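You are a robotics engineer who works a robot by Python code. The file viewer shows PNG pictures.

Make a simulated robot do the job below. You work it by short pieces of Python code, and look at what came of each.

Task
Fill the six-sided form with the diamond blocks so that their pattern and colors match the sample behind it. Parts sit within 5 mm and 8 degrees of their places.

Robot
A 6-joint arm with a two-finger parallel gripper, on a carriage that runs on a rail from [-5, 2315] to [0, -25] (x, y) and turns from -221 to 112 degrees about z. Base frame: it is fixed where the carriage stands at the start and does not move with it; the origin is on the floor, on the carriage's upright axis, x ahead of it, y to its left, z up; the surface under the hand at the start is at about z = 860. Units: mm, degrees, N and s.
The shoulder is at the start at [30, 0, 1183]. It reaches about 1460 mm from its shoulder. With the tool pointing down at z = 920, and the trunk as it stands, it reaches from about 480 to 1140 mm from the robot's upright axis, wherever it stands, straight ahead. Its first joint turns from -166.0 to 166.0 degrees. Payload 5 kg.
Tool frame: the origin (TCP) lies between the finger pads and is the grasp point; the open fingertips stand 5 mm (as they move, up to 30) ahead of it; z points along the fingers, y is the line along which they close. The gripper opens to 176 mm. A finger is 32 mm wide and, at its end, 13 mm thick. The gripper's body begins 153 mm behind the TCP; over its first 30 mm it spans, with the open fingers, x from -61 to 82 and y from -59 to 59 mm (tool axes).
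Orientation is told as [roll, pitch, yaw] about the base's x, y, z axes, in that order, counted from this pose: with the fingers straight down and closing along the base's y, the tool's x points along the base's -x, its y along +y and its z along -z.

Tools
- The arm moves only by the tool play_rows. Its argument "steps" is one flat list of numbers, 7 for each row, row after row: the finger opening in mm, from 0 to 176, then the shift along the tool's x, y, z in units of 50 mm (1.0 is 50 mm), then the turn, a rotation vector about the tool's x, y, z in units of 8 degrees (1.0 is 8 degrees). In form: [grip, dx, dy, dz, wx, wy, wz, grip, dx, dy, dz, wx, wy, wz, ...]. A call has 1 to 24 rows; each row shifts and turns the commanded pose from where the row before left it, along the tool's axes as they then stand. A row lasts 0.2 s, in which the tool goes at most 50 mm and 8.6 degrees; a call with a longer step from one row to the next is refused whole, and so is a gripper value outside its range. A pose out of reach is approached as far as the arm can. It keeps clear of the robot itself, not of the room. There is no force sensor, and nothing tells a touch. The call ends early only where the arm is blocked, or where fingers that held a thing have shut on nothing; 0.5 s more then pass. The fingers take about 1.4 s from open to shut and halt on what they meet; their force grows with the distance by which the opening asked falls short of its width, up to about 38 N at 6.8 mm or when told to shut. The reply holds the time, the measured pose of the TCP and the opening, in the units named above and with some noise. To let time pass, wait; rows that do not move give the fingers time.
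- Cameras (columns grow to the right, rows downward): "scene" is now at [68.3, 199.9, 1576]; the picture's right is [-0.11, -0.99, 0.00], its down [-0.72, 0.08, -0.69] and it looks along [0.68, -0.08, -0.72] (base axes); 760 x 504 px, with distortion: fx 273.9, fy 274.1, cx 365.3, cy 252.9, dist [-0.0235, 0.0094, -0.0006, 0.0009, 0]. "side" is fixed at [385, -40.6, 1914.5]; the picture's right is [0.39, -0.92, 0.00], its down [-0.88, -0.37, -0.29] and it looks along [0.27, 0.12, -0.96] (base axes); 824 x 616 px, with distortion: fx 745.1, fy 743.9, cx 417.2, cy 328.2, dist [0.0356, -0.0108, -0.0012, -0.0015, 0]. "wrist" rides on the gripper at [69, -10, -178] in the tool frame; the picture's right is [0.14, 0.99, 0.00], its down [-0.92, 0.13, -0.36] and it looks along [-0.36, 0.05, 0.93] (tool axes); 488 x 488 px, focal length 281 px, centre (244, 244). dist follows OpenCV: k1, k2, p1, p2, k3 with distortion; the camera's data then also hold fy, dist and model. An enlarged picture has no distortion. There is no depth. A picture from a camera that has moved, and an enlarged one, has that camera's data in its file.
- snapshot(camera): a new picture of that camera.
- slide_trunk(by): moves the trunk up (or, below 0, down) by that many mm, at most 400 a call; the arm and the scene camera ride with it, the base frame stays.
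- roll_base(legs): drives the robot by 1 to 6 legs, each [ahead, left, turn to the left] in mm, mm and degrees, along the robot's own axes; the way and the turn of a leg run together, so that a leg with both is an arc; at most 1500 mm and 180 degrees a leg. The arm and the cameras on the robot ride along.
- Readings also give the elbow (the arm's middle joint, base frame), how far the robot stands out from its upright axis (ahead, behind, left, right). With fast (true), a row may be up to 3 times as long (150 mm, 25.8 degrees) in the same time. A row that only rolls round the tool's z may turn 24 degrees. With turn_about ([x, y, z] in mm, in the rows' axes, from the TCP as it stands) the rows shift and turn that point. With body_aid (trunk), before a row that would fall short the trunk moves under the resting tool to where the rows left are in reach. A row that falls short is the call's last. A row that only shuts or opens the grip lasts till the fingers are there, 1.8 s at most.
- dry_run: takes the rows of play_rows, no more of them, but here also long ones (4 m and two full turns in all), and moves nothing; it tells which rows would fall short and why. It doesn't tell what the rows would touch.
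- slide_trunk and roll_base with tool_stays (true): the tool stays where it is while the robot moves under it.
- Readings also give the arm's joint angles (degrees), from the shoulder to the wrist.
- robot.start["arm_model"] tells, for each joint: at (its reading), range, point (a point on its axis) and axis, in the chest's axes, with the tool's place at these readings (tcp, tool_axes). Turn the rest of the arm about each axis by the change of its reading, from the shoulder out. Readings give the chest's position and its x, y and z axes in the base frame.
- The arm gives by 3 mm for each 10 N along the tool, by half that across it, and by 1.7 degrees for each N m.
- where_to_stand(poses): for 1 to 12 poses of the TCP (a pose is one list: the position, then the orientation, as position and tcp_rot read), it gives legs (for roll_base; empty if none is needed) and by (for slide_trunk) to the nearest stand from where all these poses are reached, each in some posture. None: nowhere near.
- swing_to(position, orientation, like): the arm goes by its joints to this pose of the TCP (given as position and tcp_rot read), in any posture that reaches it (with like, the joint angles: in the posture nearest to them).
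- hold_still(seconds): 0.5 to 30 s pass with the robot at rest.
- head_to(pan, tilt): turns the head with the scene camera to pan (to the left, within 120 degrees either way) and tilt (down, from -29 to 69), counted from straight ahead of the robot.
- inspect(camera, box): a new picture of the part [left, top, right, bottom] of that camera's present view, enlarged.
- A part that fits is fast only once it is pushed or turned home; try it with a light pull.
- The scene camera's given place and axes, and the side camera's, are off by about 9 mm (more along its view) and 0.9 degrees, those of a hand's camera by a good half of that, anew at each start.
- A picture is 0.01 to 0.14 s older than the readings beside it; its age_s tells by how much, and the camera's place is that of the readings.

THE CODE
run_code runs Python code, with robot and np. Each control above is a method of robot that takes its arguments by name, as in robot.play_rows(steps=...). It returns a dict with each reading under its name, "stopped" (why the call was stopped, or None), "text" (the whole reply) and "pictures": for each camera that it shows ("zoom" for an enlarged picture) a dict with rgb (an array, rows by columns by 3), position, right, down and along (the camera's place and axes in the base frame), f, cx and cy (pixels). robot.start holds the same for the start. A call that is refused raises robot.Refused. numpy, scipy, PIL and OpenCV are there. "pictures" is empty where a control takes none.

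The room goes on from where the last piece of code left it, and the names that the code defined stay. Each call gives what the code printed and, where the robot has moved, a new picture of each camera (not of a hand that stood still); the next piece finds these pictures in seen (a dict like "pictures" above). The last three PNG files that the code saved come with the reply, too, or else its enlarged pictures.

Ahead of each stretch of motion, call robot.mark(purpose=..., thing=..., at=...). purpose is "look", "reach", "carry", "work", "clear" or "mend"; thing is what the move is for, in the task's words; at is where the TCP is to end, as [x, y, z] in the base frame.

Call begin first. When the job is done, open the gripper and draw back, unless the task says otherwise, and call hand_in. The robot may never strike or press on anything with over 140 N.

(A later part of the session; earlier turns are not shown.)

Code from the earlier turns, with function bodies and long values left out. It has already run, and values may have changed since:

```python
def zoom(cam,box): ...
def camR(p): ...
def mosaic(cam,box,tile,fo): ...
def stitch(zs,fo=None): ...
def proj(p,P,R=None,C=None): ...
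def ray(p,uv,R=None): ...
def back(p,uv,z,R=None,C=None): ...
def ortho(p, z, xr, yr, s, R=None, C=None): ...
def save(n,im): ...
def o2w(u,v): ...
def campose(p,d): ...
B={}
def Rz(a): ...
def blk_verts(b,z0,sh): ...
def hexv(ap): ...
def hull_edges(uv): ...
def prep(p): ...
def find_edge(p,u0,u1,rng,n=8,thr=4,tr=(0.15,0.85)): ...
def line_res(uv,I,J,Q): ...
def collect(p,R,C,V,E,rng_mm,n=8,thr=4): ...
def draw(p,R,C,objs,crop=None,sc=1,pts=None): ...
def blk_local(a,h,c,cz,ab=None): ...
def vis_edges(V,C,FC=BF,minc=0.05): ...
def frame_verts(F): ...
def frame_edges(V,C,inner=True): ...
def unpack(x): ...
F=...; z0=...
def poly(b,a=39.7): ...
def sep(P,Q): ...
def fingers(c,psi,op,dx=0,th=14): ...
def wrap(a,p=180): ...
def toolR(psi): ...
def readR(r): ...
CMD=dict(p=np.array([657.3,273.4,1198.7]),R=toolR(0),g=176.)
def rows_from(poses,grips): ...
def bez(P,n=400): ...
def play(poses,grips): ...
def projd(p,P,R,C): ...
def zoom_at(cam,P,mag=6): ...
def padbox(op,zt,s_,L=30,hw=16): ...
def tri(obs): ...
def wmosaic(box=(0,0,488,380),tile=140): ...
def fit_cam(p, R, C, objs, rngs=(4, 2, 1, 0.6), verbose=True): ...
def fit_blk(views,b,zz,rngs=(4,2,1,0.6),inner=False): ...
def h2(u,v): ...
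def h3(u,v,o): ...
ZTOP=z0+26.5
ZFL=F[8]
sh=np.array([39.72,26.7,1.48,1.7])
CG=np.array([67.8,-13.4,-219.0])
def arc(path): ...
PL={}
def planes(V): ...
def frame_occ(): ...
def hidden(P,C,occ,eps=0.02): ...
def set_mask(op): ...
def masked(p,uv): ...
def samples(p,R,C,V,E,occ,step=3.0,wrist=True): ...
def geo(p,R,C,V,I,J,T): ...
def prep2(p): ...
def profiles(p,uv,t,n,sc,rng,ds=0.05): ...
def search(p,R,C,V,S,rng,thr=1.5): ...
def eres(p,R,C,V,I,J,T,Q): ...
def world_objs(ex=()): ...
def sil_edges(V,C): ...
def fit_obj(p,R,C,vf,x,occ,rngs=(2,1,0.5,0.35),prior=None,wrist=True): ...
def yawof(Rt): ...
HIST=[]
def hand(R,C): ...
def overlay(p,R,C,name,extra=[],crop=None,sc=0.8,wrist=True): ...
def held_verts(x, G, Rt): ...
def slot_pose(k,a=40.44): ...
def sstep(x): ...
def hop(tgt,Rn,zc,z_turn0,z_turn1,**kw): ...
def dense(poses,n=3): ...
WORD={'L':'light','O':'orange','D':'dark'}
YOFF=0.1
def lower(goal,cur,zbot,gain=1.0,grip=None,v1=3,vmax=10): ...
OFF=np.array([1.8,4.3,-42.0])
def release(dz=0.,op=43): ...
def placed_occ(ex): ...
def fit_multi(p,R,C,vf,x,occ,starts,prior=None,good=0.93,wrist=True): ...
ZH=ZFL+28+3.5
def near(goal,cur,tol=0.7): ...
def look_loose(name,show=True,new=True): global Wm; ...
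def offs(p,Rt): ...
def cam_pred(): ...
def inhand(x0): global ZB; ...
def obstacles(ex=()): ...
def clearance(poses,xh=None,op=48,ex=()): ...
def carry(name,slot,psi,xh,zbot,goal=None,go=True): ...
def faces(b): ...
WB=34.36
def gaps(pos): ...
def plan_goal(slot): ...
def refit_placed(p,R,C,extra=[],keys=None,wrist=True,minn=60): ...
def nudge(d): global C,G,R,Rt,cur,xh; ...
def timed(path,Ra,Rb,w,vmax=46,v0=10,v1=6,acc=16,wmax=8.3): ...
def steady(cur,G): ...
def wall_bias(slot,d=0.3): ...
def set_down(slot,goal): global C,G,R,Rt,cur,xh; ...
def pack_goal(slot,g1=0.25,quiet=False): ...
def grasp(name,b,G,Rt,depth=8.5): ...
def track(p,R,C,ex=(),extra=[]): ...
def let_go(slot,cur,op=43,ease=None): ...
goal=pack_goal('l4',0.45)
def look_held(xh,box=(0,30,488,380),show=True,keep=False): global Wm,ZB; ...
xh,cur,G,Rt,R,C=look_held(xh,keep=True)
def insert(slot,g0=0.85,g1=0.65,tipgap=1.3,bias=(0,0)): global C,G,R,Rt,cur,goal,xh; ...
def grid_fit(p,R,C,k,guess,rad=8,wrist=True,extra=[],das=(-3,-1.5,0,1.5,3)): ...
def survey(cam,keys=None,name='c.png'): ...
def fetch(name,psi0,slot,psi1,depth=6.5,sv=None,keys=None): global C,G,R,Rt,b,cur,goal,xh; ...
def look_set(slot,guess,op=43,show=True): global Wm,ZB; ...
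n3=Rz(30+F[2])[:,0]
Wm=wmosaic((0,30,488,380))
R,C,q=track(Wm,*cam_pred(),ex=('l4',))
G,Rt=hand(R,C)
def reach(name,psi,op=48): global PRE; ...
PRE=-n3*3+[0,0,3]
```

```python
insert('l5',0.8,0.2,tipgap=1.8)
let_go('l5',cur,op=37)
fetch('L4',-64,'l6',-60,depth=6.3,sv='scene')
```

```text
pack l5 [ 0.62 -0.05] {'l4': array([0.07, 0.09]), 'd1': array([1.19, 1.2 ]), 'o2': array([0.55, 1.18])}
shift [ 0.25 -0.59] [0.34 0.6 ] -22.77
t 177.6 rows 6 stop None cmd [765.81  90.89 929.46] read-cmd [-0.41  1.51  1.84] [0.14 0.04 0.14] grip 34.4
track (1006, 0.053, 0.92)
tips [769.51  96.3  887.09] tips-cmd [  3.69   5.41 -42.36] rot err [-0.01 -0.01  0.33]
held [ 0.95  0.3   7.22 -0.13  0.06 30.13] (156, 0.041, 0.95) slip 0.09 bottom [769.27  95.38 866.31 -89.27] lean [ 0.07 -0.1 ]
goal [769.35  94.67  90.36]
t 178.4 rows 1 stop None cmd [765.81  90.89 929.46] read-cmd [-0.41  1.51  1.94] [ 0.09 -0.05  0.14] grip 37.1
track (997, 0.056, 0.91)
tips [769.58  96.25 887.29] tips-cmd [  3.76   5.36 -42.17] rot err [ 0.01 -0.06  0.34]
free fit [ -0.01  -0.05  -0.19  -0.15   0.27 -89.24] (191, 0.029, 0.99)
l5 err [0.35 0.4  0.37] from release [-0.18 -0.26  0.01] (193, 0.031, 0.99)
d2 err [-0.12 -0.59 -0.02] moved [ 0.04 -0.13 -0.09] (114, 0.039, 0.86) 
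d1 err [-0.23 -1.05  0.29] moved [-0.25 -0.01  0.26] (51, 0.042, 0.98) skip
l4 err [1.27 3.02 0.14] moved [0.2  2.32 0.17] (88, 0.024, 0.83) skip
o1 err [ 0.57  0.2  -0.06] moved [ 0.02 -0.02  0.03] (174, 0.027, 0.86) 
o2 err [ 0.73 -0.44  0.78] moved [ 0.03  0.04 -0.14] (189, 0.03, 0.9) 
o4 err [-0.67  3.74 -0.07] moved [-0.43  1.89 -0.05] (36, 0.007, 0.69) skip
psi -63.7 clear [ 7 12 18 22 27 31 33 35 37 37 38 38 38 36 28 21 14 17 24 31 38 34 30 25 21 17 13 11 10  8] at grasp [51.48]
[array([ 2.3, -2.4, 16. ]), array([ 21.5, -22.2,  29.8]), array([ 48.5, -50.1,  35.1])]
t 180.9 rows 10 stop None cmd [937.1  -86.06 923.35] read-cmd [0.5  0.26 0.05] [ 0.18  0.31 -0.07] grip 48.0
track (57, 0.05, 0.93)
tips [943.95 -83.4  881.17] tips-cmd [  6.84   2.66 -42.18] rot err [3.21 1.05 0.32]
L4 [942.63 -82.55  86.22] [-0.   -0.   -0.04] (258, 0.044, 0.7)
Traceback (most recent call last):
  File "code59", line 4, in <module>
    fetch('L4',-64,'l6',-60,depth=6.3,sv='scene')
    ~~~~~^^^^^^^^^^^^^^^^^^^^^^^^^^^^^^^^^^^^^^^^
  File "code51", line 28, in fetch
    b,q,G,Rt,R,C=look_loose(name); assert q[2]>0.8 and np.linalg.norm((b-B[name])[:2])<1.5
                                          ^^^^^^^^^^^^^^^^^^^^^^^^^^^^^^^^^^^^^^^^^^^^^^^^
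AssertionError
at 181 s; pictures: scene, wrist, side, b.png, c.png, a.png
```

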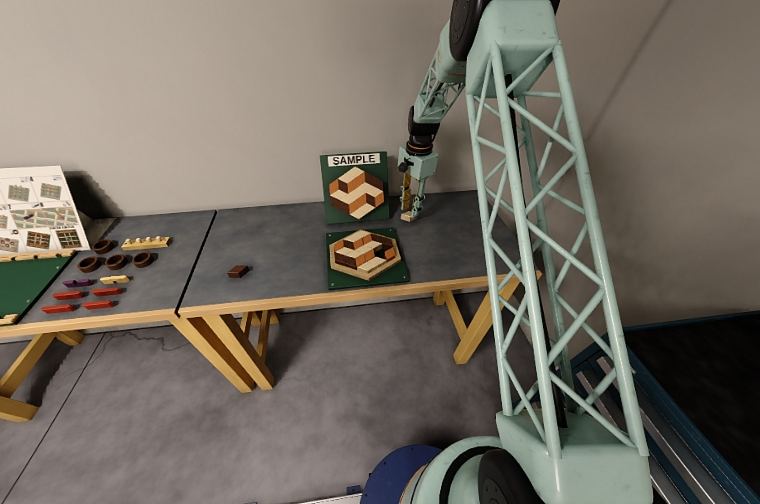

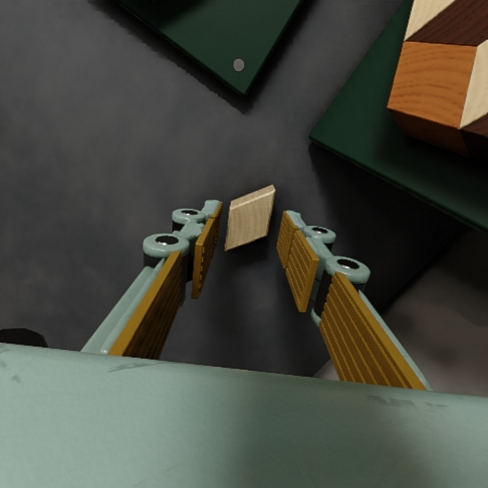

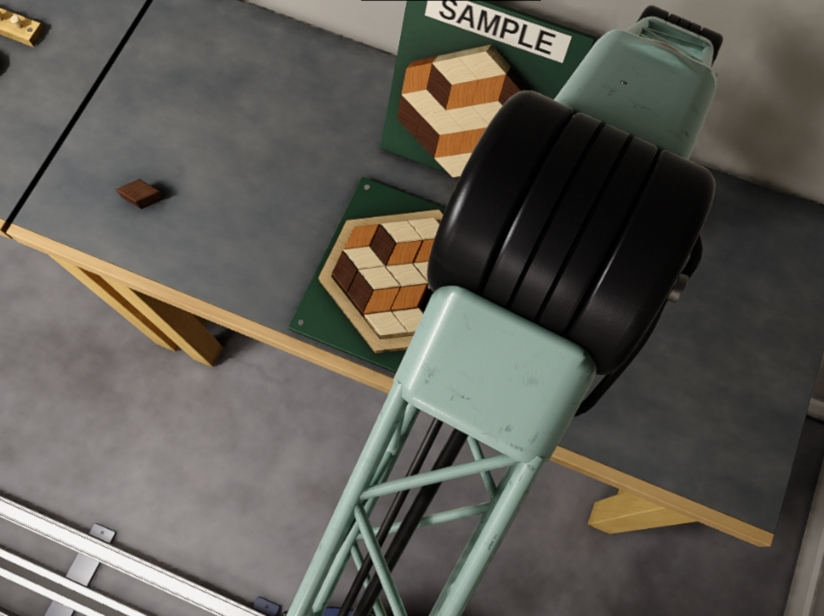

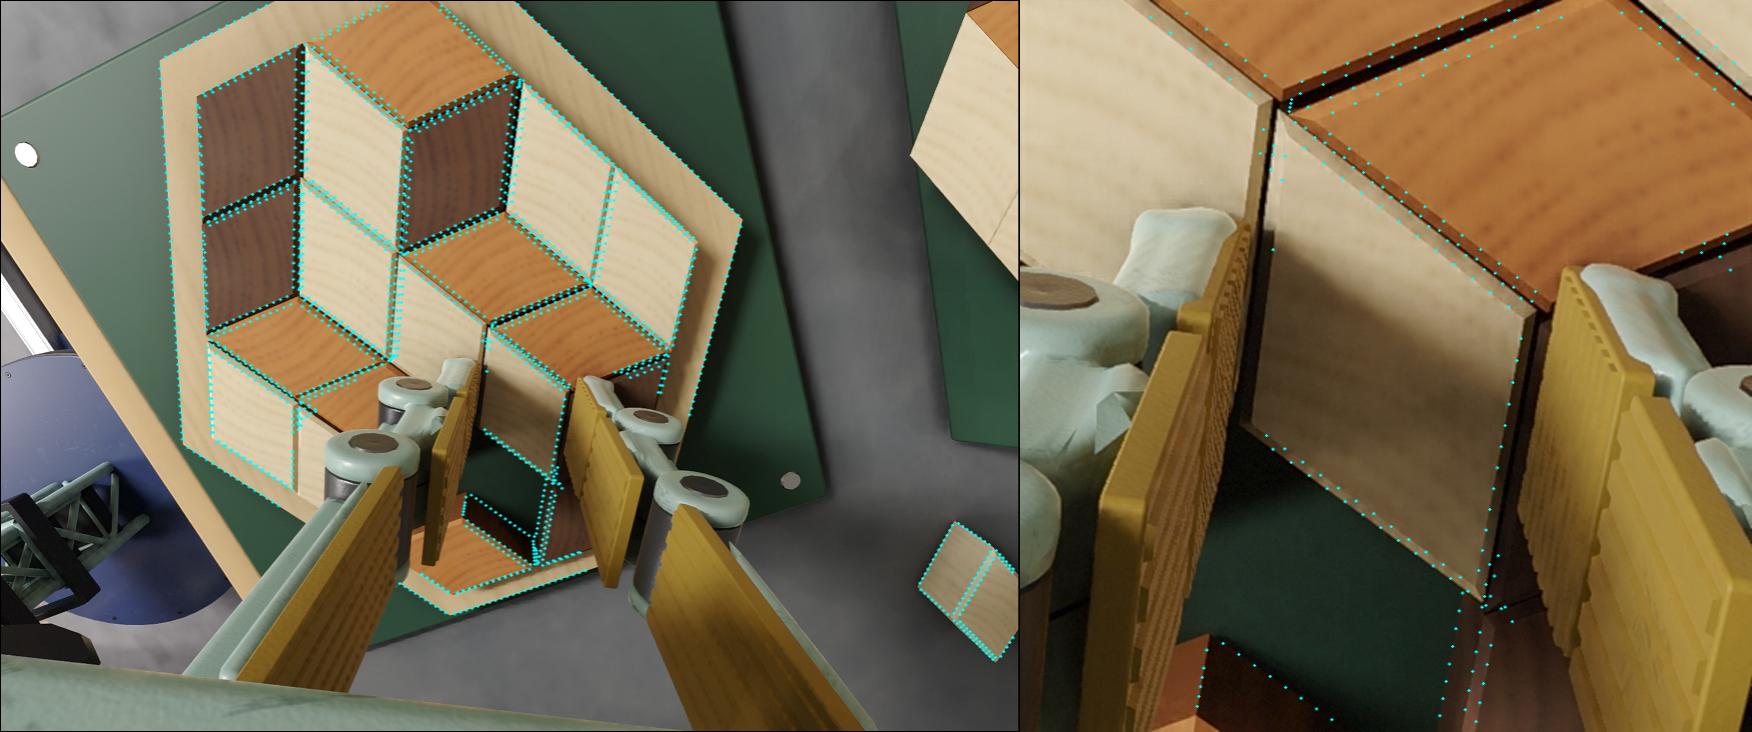

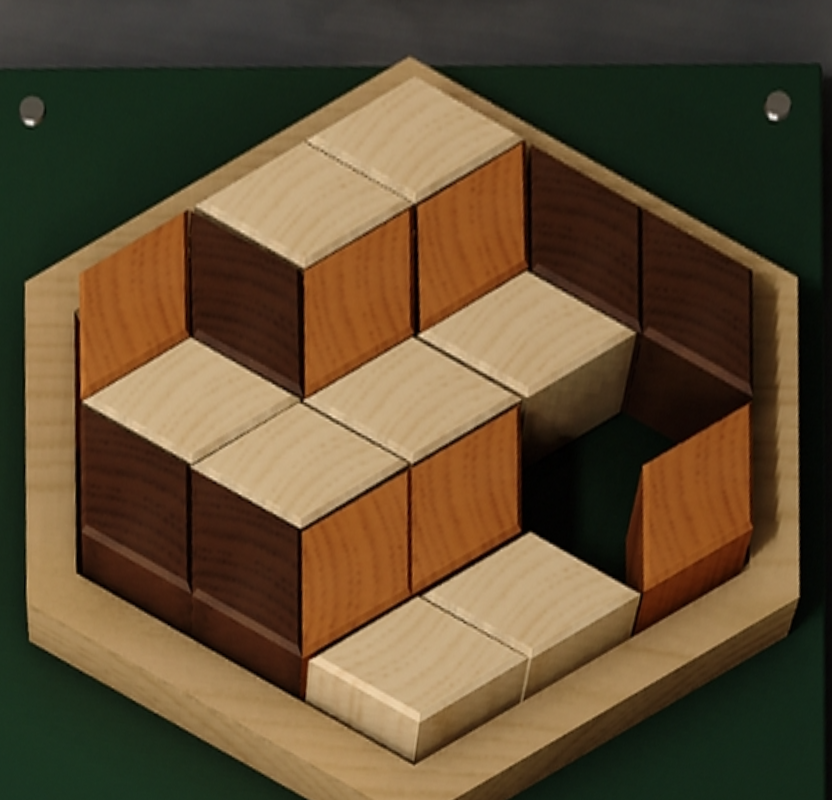

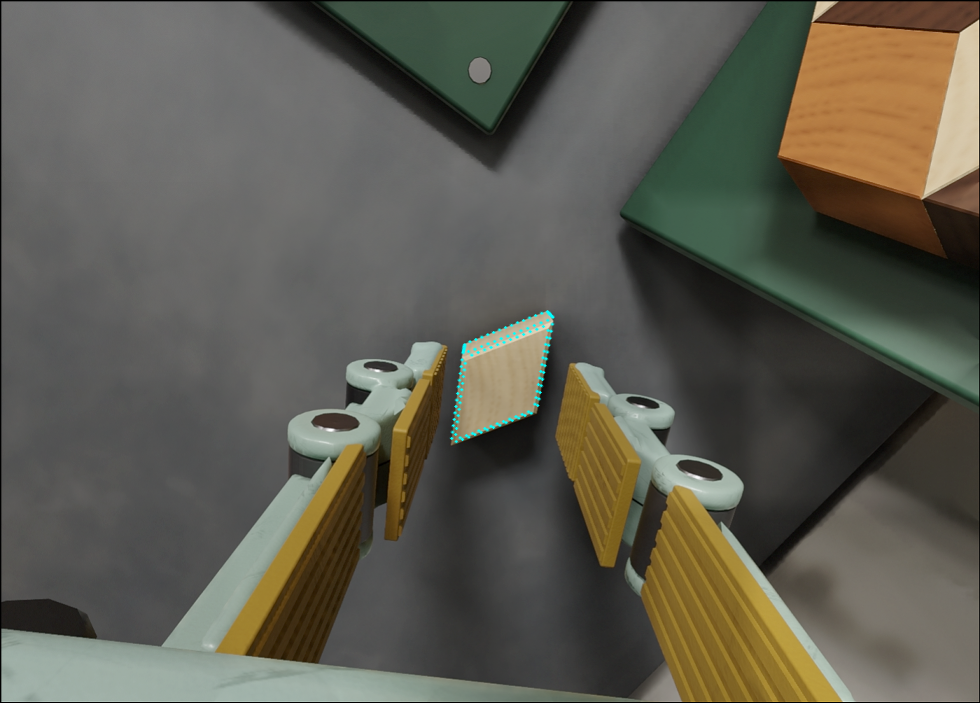

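```python
HIST.pop()
def look_single(name):
    set_mask(48); R,C=cam_pred(); zb=zoom('wrist',[195,170,305,280])
    x,q=fit_multi(zb,R,C,lambda x:blk_verts(x[:3],z0+x[3],sh),np.r_[B[name],0],[],[(i,j) for i in(0,1,-1,2,-2) for j in(0,1,-1,2,-2)],good=0.92)
    print(name,x-np.r_[B[name],0],q); assert q[2]>0.8
    return x[:3],C-CMD['R']@CG-[0,0,x[3]],CMD['R']
def take(name,slot,psi1,depth=6.3):
    global xh,cur,G,Rt,R,C,goal
    b,G,Rt=look_single(name)
    xh=grasp(name,b,G,Rt,depth)
    goal=pack_goal(slot,0.85)
    carry(name,slot,psi1,xh,ZH,goal)
    xh,cur,G,Rt,R,C=look_held(xh); print('goal',goal)
    refit_placed(Wm,R,C,[held_verts(xh,G,Rt)],keys=[k for k in PL if np.linalg.norm((PL[k]-goal)[:2])<75],minn=110)
PL['l4']+=[-0.8,0.6,0]
take('L4','l6',-60)
```

```text
L4 [-0.77 -0.69  0.05  1.53] (258, 0.033, 1.0)
t 182.1 rows 3 stop None cmd [936.37 -86.69 909.52] read-cmd [0.13 1.99 0.48] [ 0.22 -0.22  0.19] grip 34.2
in hand [  0.72   0.31   7.38  -0.15   0.18 -29.33] (175, 0.028, 1.0)
pack l6 [0.07 0.13] {'d2': array([0.84, 0.85]), 'o5': array([0.92, 0.95]), 'l5': array([1.11, 1.36])}
clear [49 49 49 46 42 39 33 28 30 37 44 48 40 37 28 27 26 26 24 23 21 19 16 13 11  8  6  5  4  3]
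t 184.4 rows 10 stop None cmd [744.76  56.56 952.08] read-cmd [-0.16  1.54 -0.88] [ 0.21  0.23 -0.19] grip 34.0
track (975, 0.052, 0.91)
tips [748.6   61.45 909.84] tips-cmd [  3.84   4.88 -42.25] rot err [ 0.25  0.19 -0.02]
held [  0.73   0.28   7.4   -0.32   0.19 -29.35] (176, 0.018, 1.0) slip 0.04 bottom [748.95  61.05 889.24 -89.77] lean [ 0.56 -0.26]
goal [748.8   59.7   90.36]
l8 err [-0.27 -0.39  0.16] moved [ 0.02 -0.07  0.08] (200, 0.049, 0.9) 
o5 err [-0.17 -0.23  0.22] moved [0.01 0.01 0.17] (93, 0.032, 0.86) skip
d2 err [ 0.62 -0.43  0.12] moved [0.74 0.16 0.14] (49, 0.012, 0.55) skip
l4 err [0.28 1.22 0.07] moved [ 0.01 -0.08  0.09] (200, 0.049, 0.96) 
o2 err [ 0.66 -0.43  0.84] moved [-0.08  0.01  0.07] (173, 0.043, 0.8) 
o4 err [-0.6   2.03  0.01] moved [-0.35  0.18  0.02] (174, 0.048, 0.91) 
l5 err [0.36 0.4  0.45] moved [0.01 0.   0.07] (118, 0.063, 0.9)
at 184 s; pictures: scene, wrist, side, a.png
```

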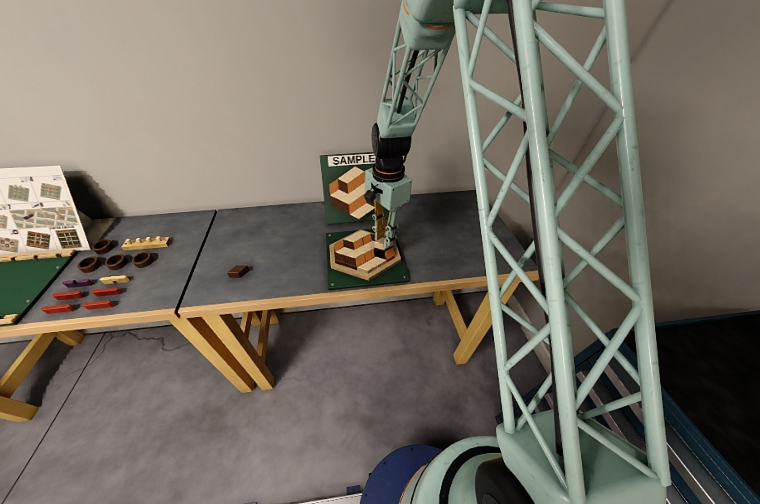

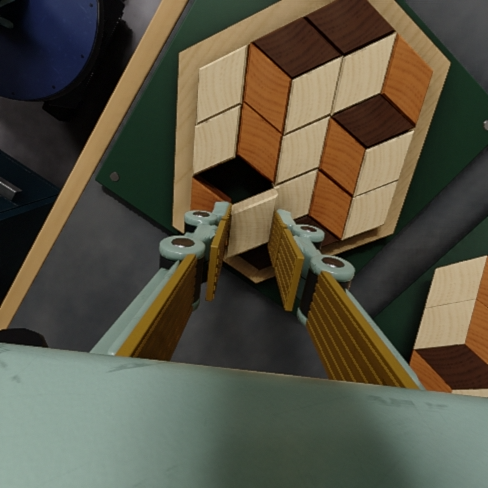

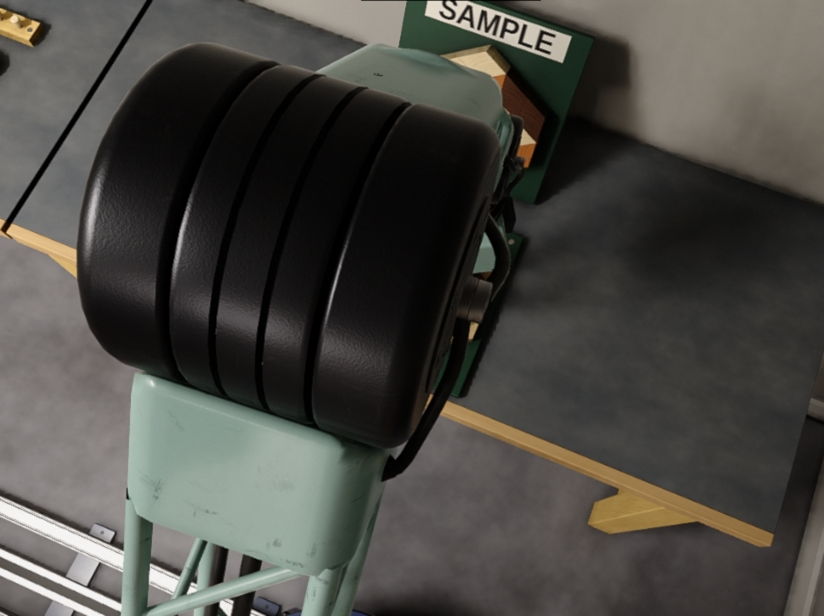

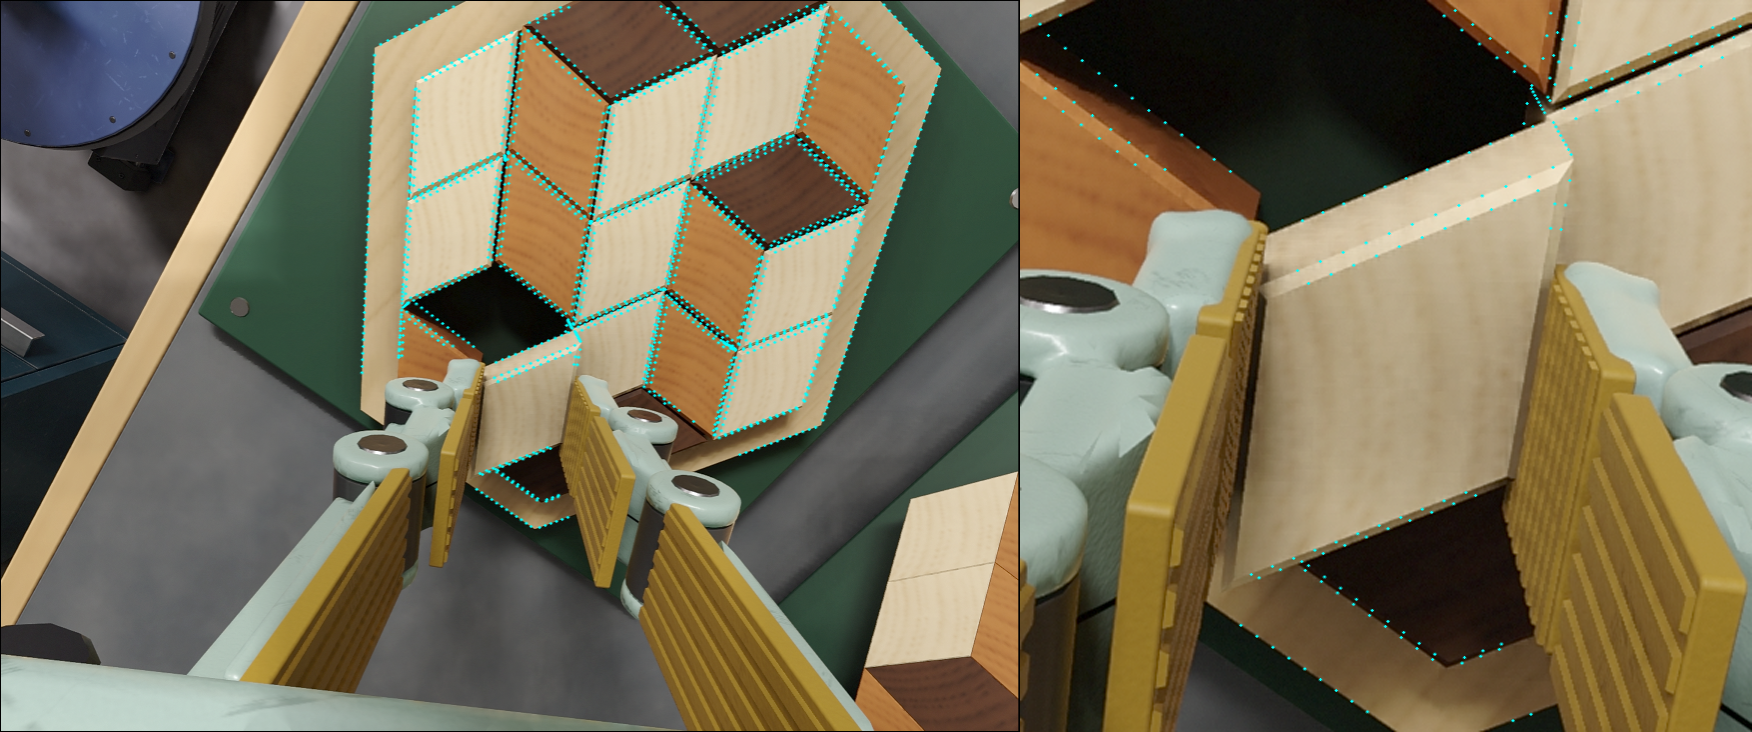

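```python
insert('l6',0.85,0.35,tipgap=1.8,bias=(0,-0.35))
let_go('l6',cur,op=37)
pack_goal('d5')
m3=Rz(-30+F[2])[:2,0]; slack=(PL['l6'][:2]-PL['l8'][:2])@m3-2*WB; print('slack',slack); assert slack>0.3
reach('D3',-39)
z=survey('side',['l6','l8','o4','o5','l5'])
take('D3','d5',-120)
```

```text
pack l6 [ 0.36 -0.36] {'d2': array([0.84, 0.85]), 'o5': array([0.92, 0.95]), 'l5': array([1.1 , 1.41])}
shift [ 0.05 -1.02] [ 0.29 -0.5 ] -22.16
t 185.8 rows 6 stop None cmd [745.1   55.05 929.92] read-cmd [ 1.6  -0.35 -0.62] [ 0.06 -0.31  0.17] grip 34.0
track (921, 0.048, 0.93)
tips [749.02  59.32 887.6 ] tips-cmd [  3.92   4.27 -42.32] rot err [ 0.23 -0.35  0.37]
held [  0.73   0.28   7.4   -0.32   0.19 -29.35] (176, 0.024, 1.0) slip 0.03 bottom [749.58  58.92 867.01 -89.25] lean [ 0.02 -0.24]
goal [749.1   58.85  90.36]
t 186.7 rows 1 stop None cmd [745.1   55.05 929.92] read-cmd [ 2.   -0.35 -0.52] [ 0.06 -0.31  0.17] grip 37.2
track (924, 0.049, 0.92)
tips [749.42  59.29 887.63] tips-cmd [  4.32   4.24 -42.29] rot err [ 0.26 -0.39  0.36]
free fit [  0.07  -0.08  -0.3    0.34   0.05 -89.36] (214, 0.017, 0.98)
l6 err [ 1.03 -0.14  0.21] from release [ 0.19  0.51 -0.18] (240, 0.036, 0.98)
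o5 err [-0.15 -0.25  0.18] moved [ 0.03 -0.    0.14] (84, 0.027, 0.95) skip
d2 err [ 0.43 -0.26  0.08] moved [0.55 0.33 0.1 ] (113, 0.035, 0.88) 
l5 err [0.34 0.44 0.41] moved [-0.02  0.04 -0.03] (133, 0.056, 0.9) 
pack d5 [1.03 0.9 ] {'o4': array([2.69, 2.7 ]), 'o5': array([0.9 , 0.93]), 'l8': array([0.62, 0.73]), 'l6': array([1.52, 1.66])}
slack 2.325646494937729
psi -39.4 clear [ 7 12 17 21 24 28 29 31 33 34 35 36 36 37 37 38 38 38 38 38 49 52 61 76 99 99 99 99 48 45 43 42 40 38 36 34 31 28 24 21 17 13 11 10  8] at grasp [99]
[array([-0.3,  6. , 15.2]), array([-2.1, 36.6, 25.6]), array([-4.5, 80.4, 31.1])]
t 190.2 rows 15 stop None cmd [716.49 561.46 923.68] read-cmd [ 0.71  0.84 -0.48] [-0.17  0.27  0.13] grip 48.5
l6 err [ 1.13 -0.1   0.19] moved [ 0.1   0.03 -0.02] (248, 0.046, 0.67) skip
l8 err [-0.19 -0.32  0.1 ] moved [ 0.07  0.07 -0.06] (221, 0.069, 0.89) 
o4 err [-0.62  2.1  -0.05] moved [-0.02  0.07 -0.06] (215, 0.021, 0.8) 
o5 err [-0.11 -0.23  0.09] moved [0.08 0.01 0.04] (222, 0.034, 0.85) 
l5 err [0.37 0.47 0.47] moved [0.03 0.03 0.06] (218, 0.061, 0.71) 
D3 [-0.11 -0.11 -0.   -0.24] (258, 0.016, 1.0)
t 192.1 rows 3 stop None cmd [716.37 561.42 909.31] read-cmd [2.03 1.28 0.79] [-0.17  0.27  0.04] grip 33.9
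in hand [  0.67   0.28   7.16   0.34   0.04 -29.85] (173, 0.018, 1.0)
pack d5 [1.06 0.93] {'o4': array([2.74, 2.77]), 'o5': array([0.88, 0.94]), 'l8': array([0.62, 0.69]), 'l6': array([1.52, 1.66])}
clear [99 99 99 99 99 99 99 99 99 99 99 99 99 99 99 99 99 76 61 46 41 34 27 27 27 27 27 27 26 26 25 24 23 22 20 19 17 15 13 11  8  6  5  4  3]
t 195.5 rows 15 stop None cmd [715.92  74.38 952.35] read-cmd [0.58 1.12 0.15] [0.19 0.12 0.29] grip 33.9
track (941, 0.052, 0.94)
tips [719.3   78.57 910.62] tips-cmd [  3.38   4.19 -41.73] rot err [ 0.04 -0.04  0.44]
held [  0.65   0.28   7.14   0.07   0.07 -29.89] (173, 0.014, 0.92) slip 0.04 bottom [ 719.28   77.89  889.76 -149.35] lean [-0.13 -0.07]
goal [719.36  77.82  30.36]
l7 err [ 0.12 -0.29  0.4 ] moved [ 0.05 -0.08  0.04] (170, 0.052, 0.91) 
l8 err [-1.01  0.86  0.16] moved [-0.82  1.19  0.06] (47, 0.034, 1.0) skip
o5 err [-0.11 -0.21  0.09] moved [-0.    0.02 -0.  ] (49, 0.063, 0.9) skip
d2 err [ 0.33 -0.4   0.05] moved [-0.1  -0.14 -0.03] (75, 0.046, 1.0) skip
l4 err [0.31 1.18 0.07] moved [ 0.03 -0.04  0.  ] (200, 0.05, 0.98) 
o3 err [-0.19  1.37 -0.03] moved [-0.03  0.06 -0.06] (148, 0.053, 0.98) 
o4 err [-0.58  2.03  0.06] moved [ 0.04 -0.07  0.11] (171, 0.051, 0.94) 
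l5 err [0.37 0.36 0.42] moved [ 0.   -0.11 -0.05] (209, 0.051, 0.86) 
l6 err [ 1.03 -0.08  0.3 ] moved [-0.    0.06  0.09] (53, 0.044, 0.94) skip
at 196 s; pictures: scene, wrist, side, b.png, c.png, a.png
```

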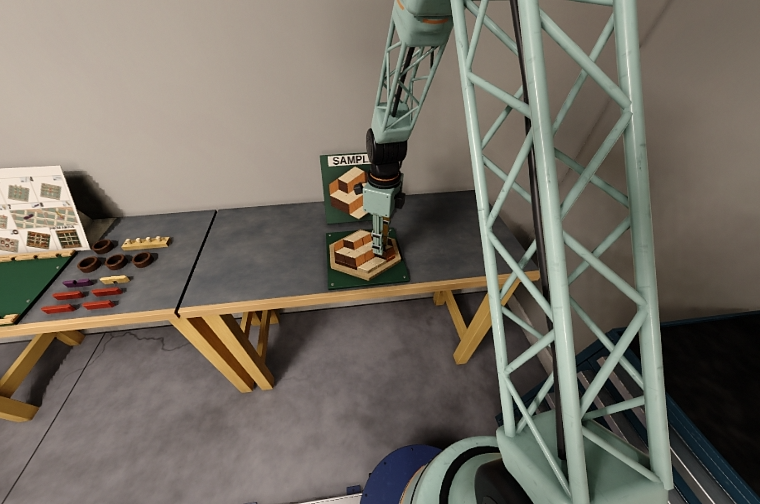

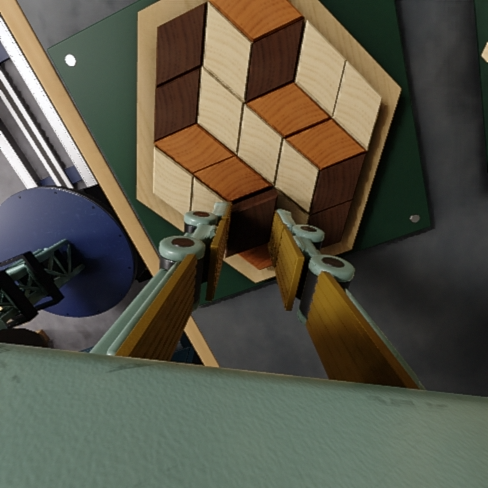

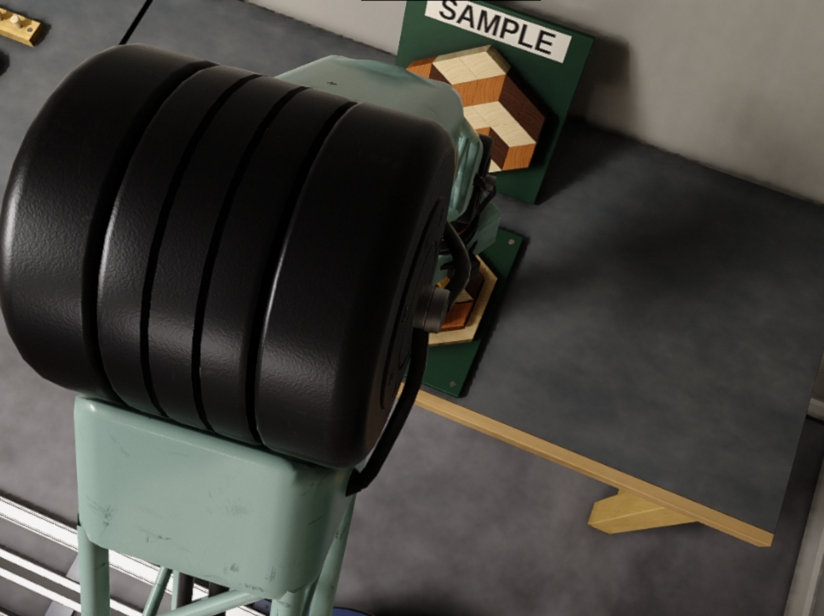

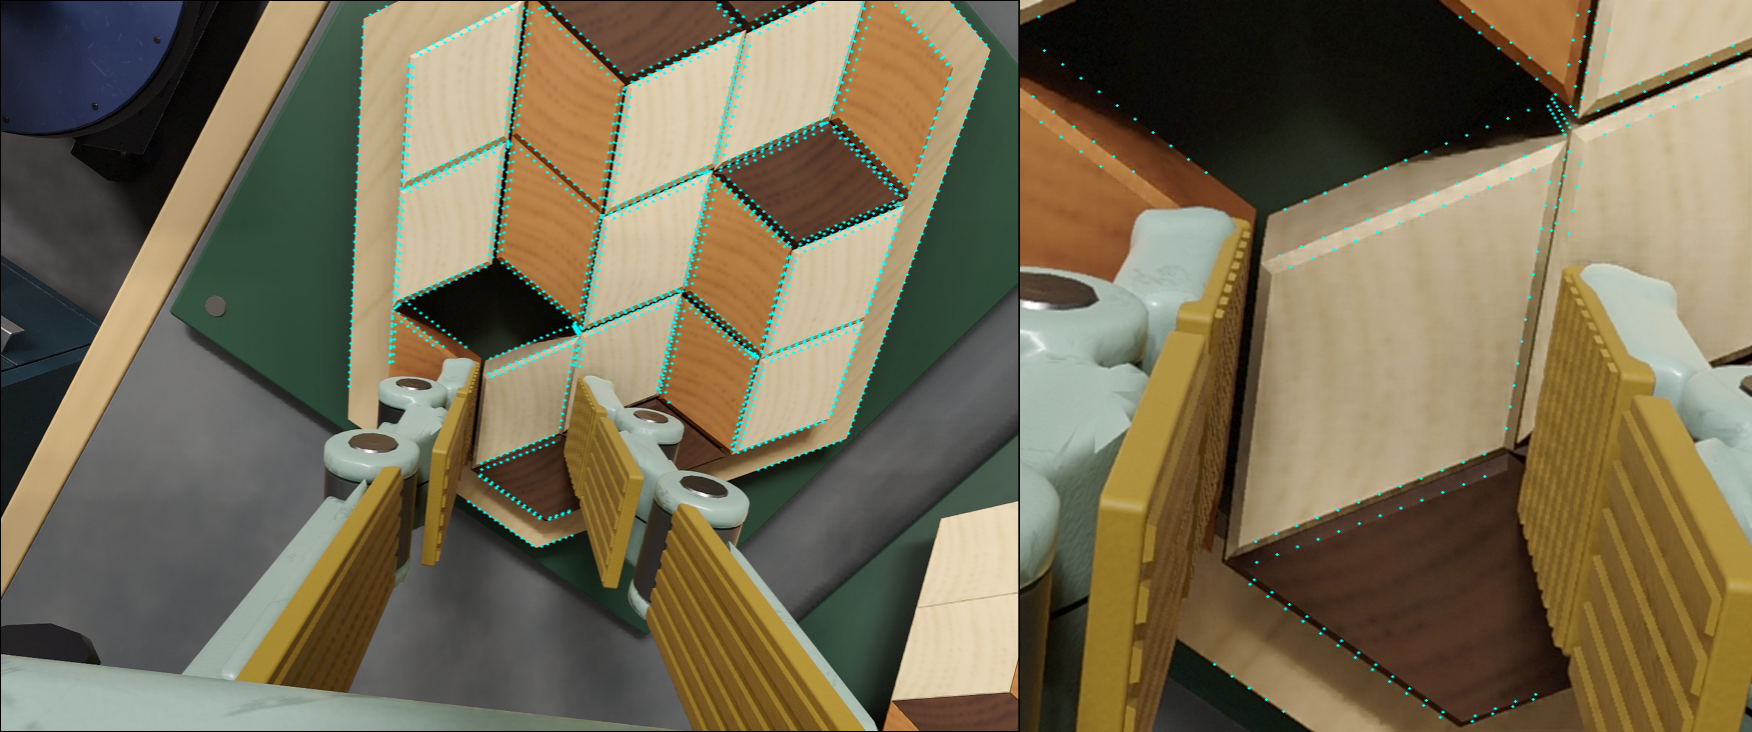

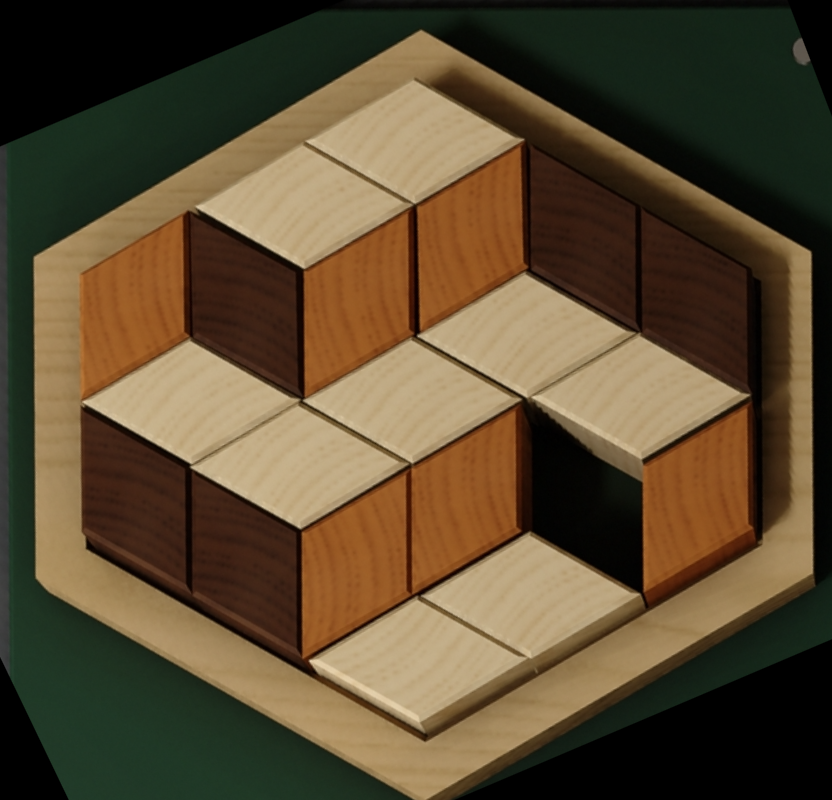

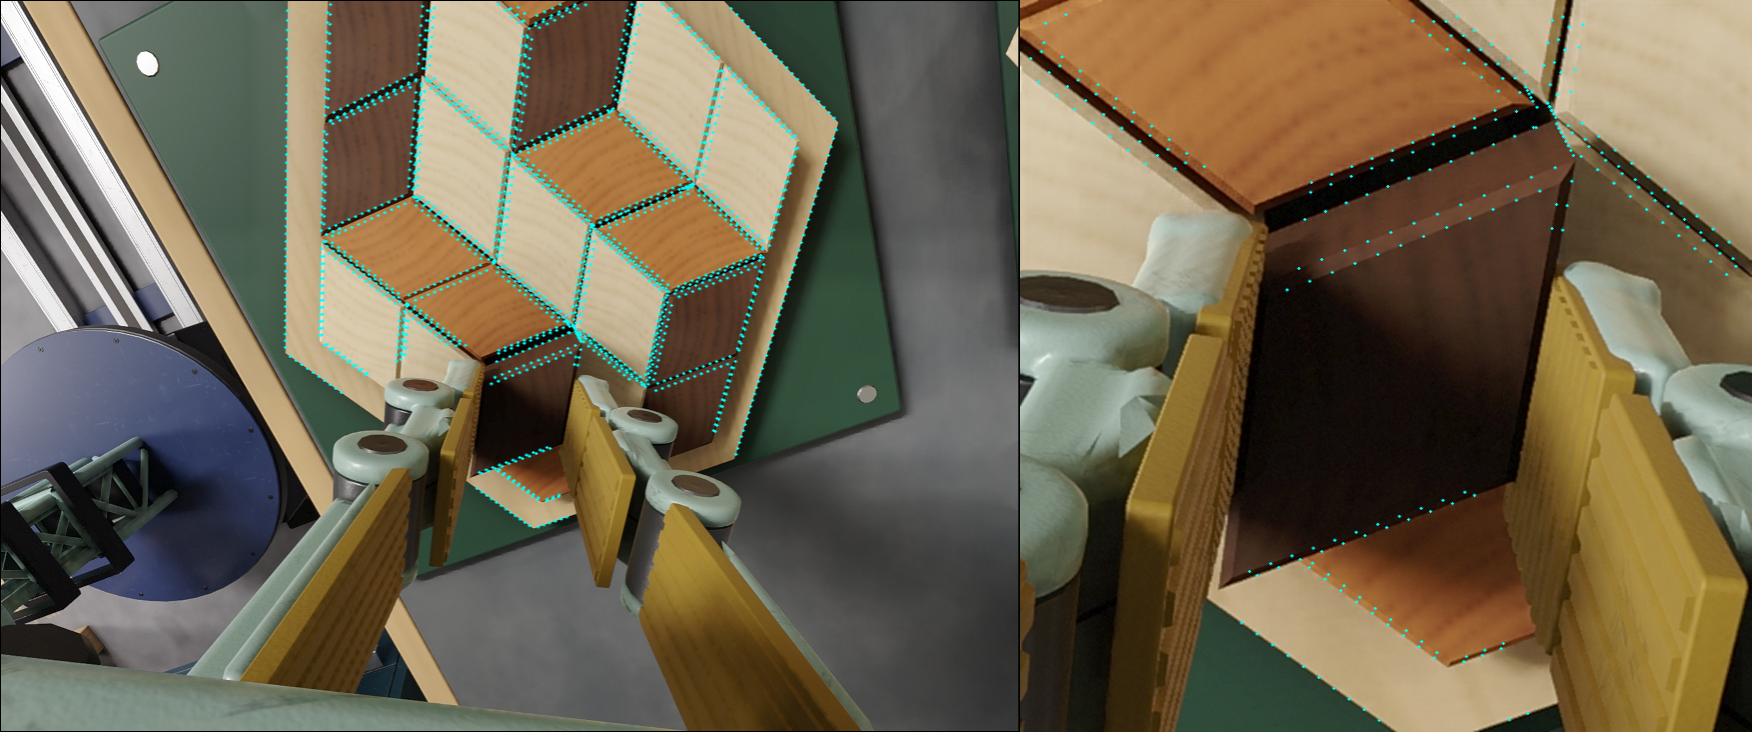

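```python
insert('d5',tipgap=1.8)
let_go('d5',cur,op=37)
```

```text
pack d5 [1.05 0.91] {'o4': array([2.69, 2.73]), 'o5': array([0.88, 0.94]), 'l8': array([0.62, 0.69]), 'l6': array([1.52, 1.66])}
shift [ 0.   -0.06] [0. 0.] -22.58
t 197.2 rows 6 stop None cmd [715.92  74.32 929.76] read-cmd [1.68 1.48 0.24] [0.05 0.09 0.08] grip 33.9
track (868, 0.048, 0.92)
tips [720.25  79.39 887.02] tips-cmd [  4.33   5.08 -42.75] rot err [ 0.06 -0.09  0.22]
held [  0.65   0.28   7.14   0.07   0.07 -29.89] (136, 0.026, 0.84) slip 0.09 bottom [ 720.25   78.73  866.15 -149.85] lean [-0.18 -0.09]
goal [719.34  77.79  30.36]
t 197.8 rows 1 stop None cmd [715.92  74.32 929.76] read-cmd [1.68 1.48 0.54] [0.   0.   0.08] grip 37.2
track (887, 0.049, 0.92)
tips [720.05  79.45 887.38] tips-cmd [  4.13   5.13 -42.39] rot err [ 0.06 -0.08  0.23]
free fit [  -0.02   -0.2    -0.74   -0.29    0.14 -149.85] (187, 0.032, 0.93)
d5 err [ 1.76  1.88 -0.17] from release [-0.19  0.04  0.05] (187, 0.032, 0.92)
l8 err [-0.45 -0.3   0.11] moved [-0.26  0.02  0.01] (43, 0.035, 0.77) skip
o5 err [-0.1  -0.28  0.17] moved [ 0.   -0.05  0.08] (120, 0.024, 0.76) 
l4 err [0.31 1.17 0.07] moved [ 0.01 -0.01 -0.  ] (200, 0.057, 1.0) 
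o4 err [-0.59  2.02  0.02] moved [-0.   -0.02 -0.04] (153, 0.044, 0.93) 
l5 err [0.98 0.11 0.87] moved [ 0.61 -0.25  0.45] (194, 0.034, 0.99) 
l6 err [ 1.18 -0.12  0.36] moved [0.15 0.02 0.15] (31, 0.02, 0.9) skip
at 198 s; pictures: scene, wrist, side, a.png, b.png
```

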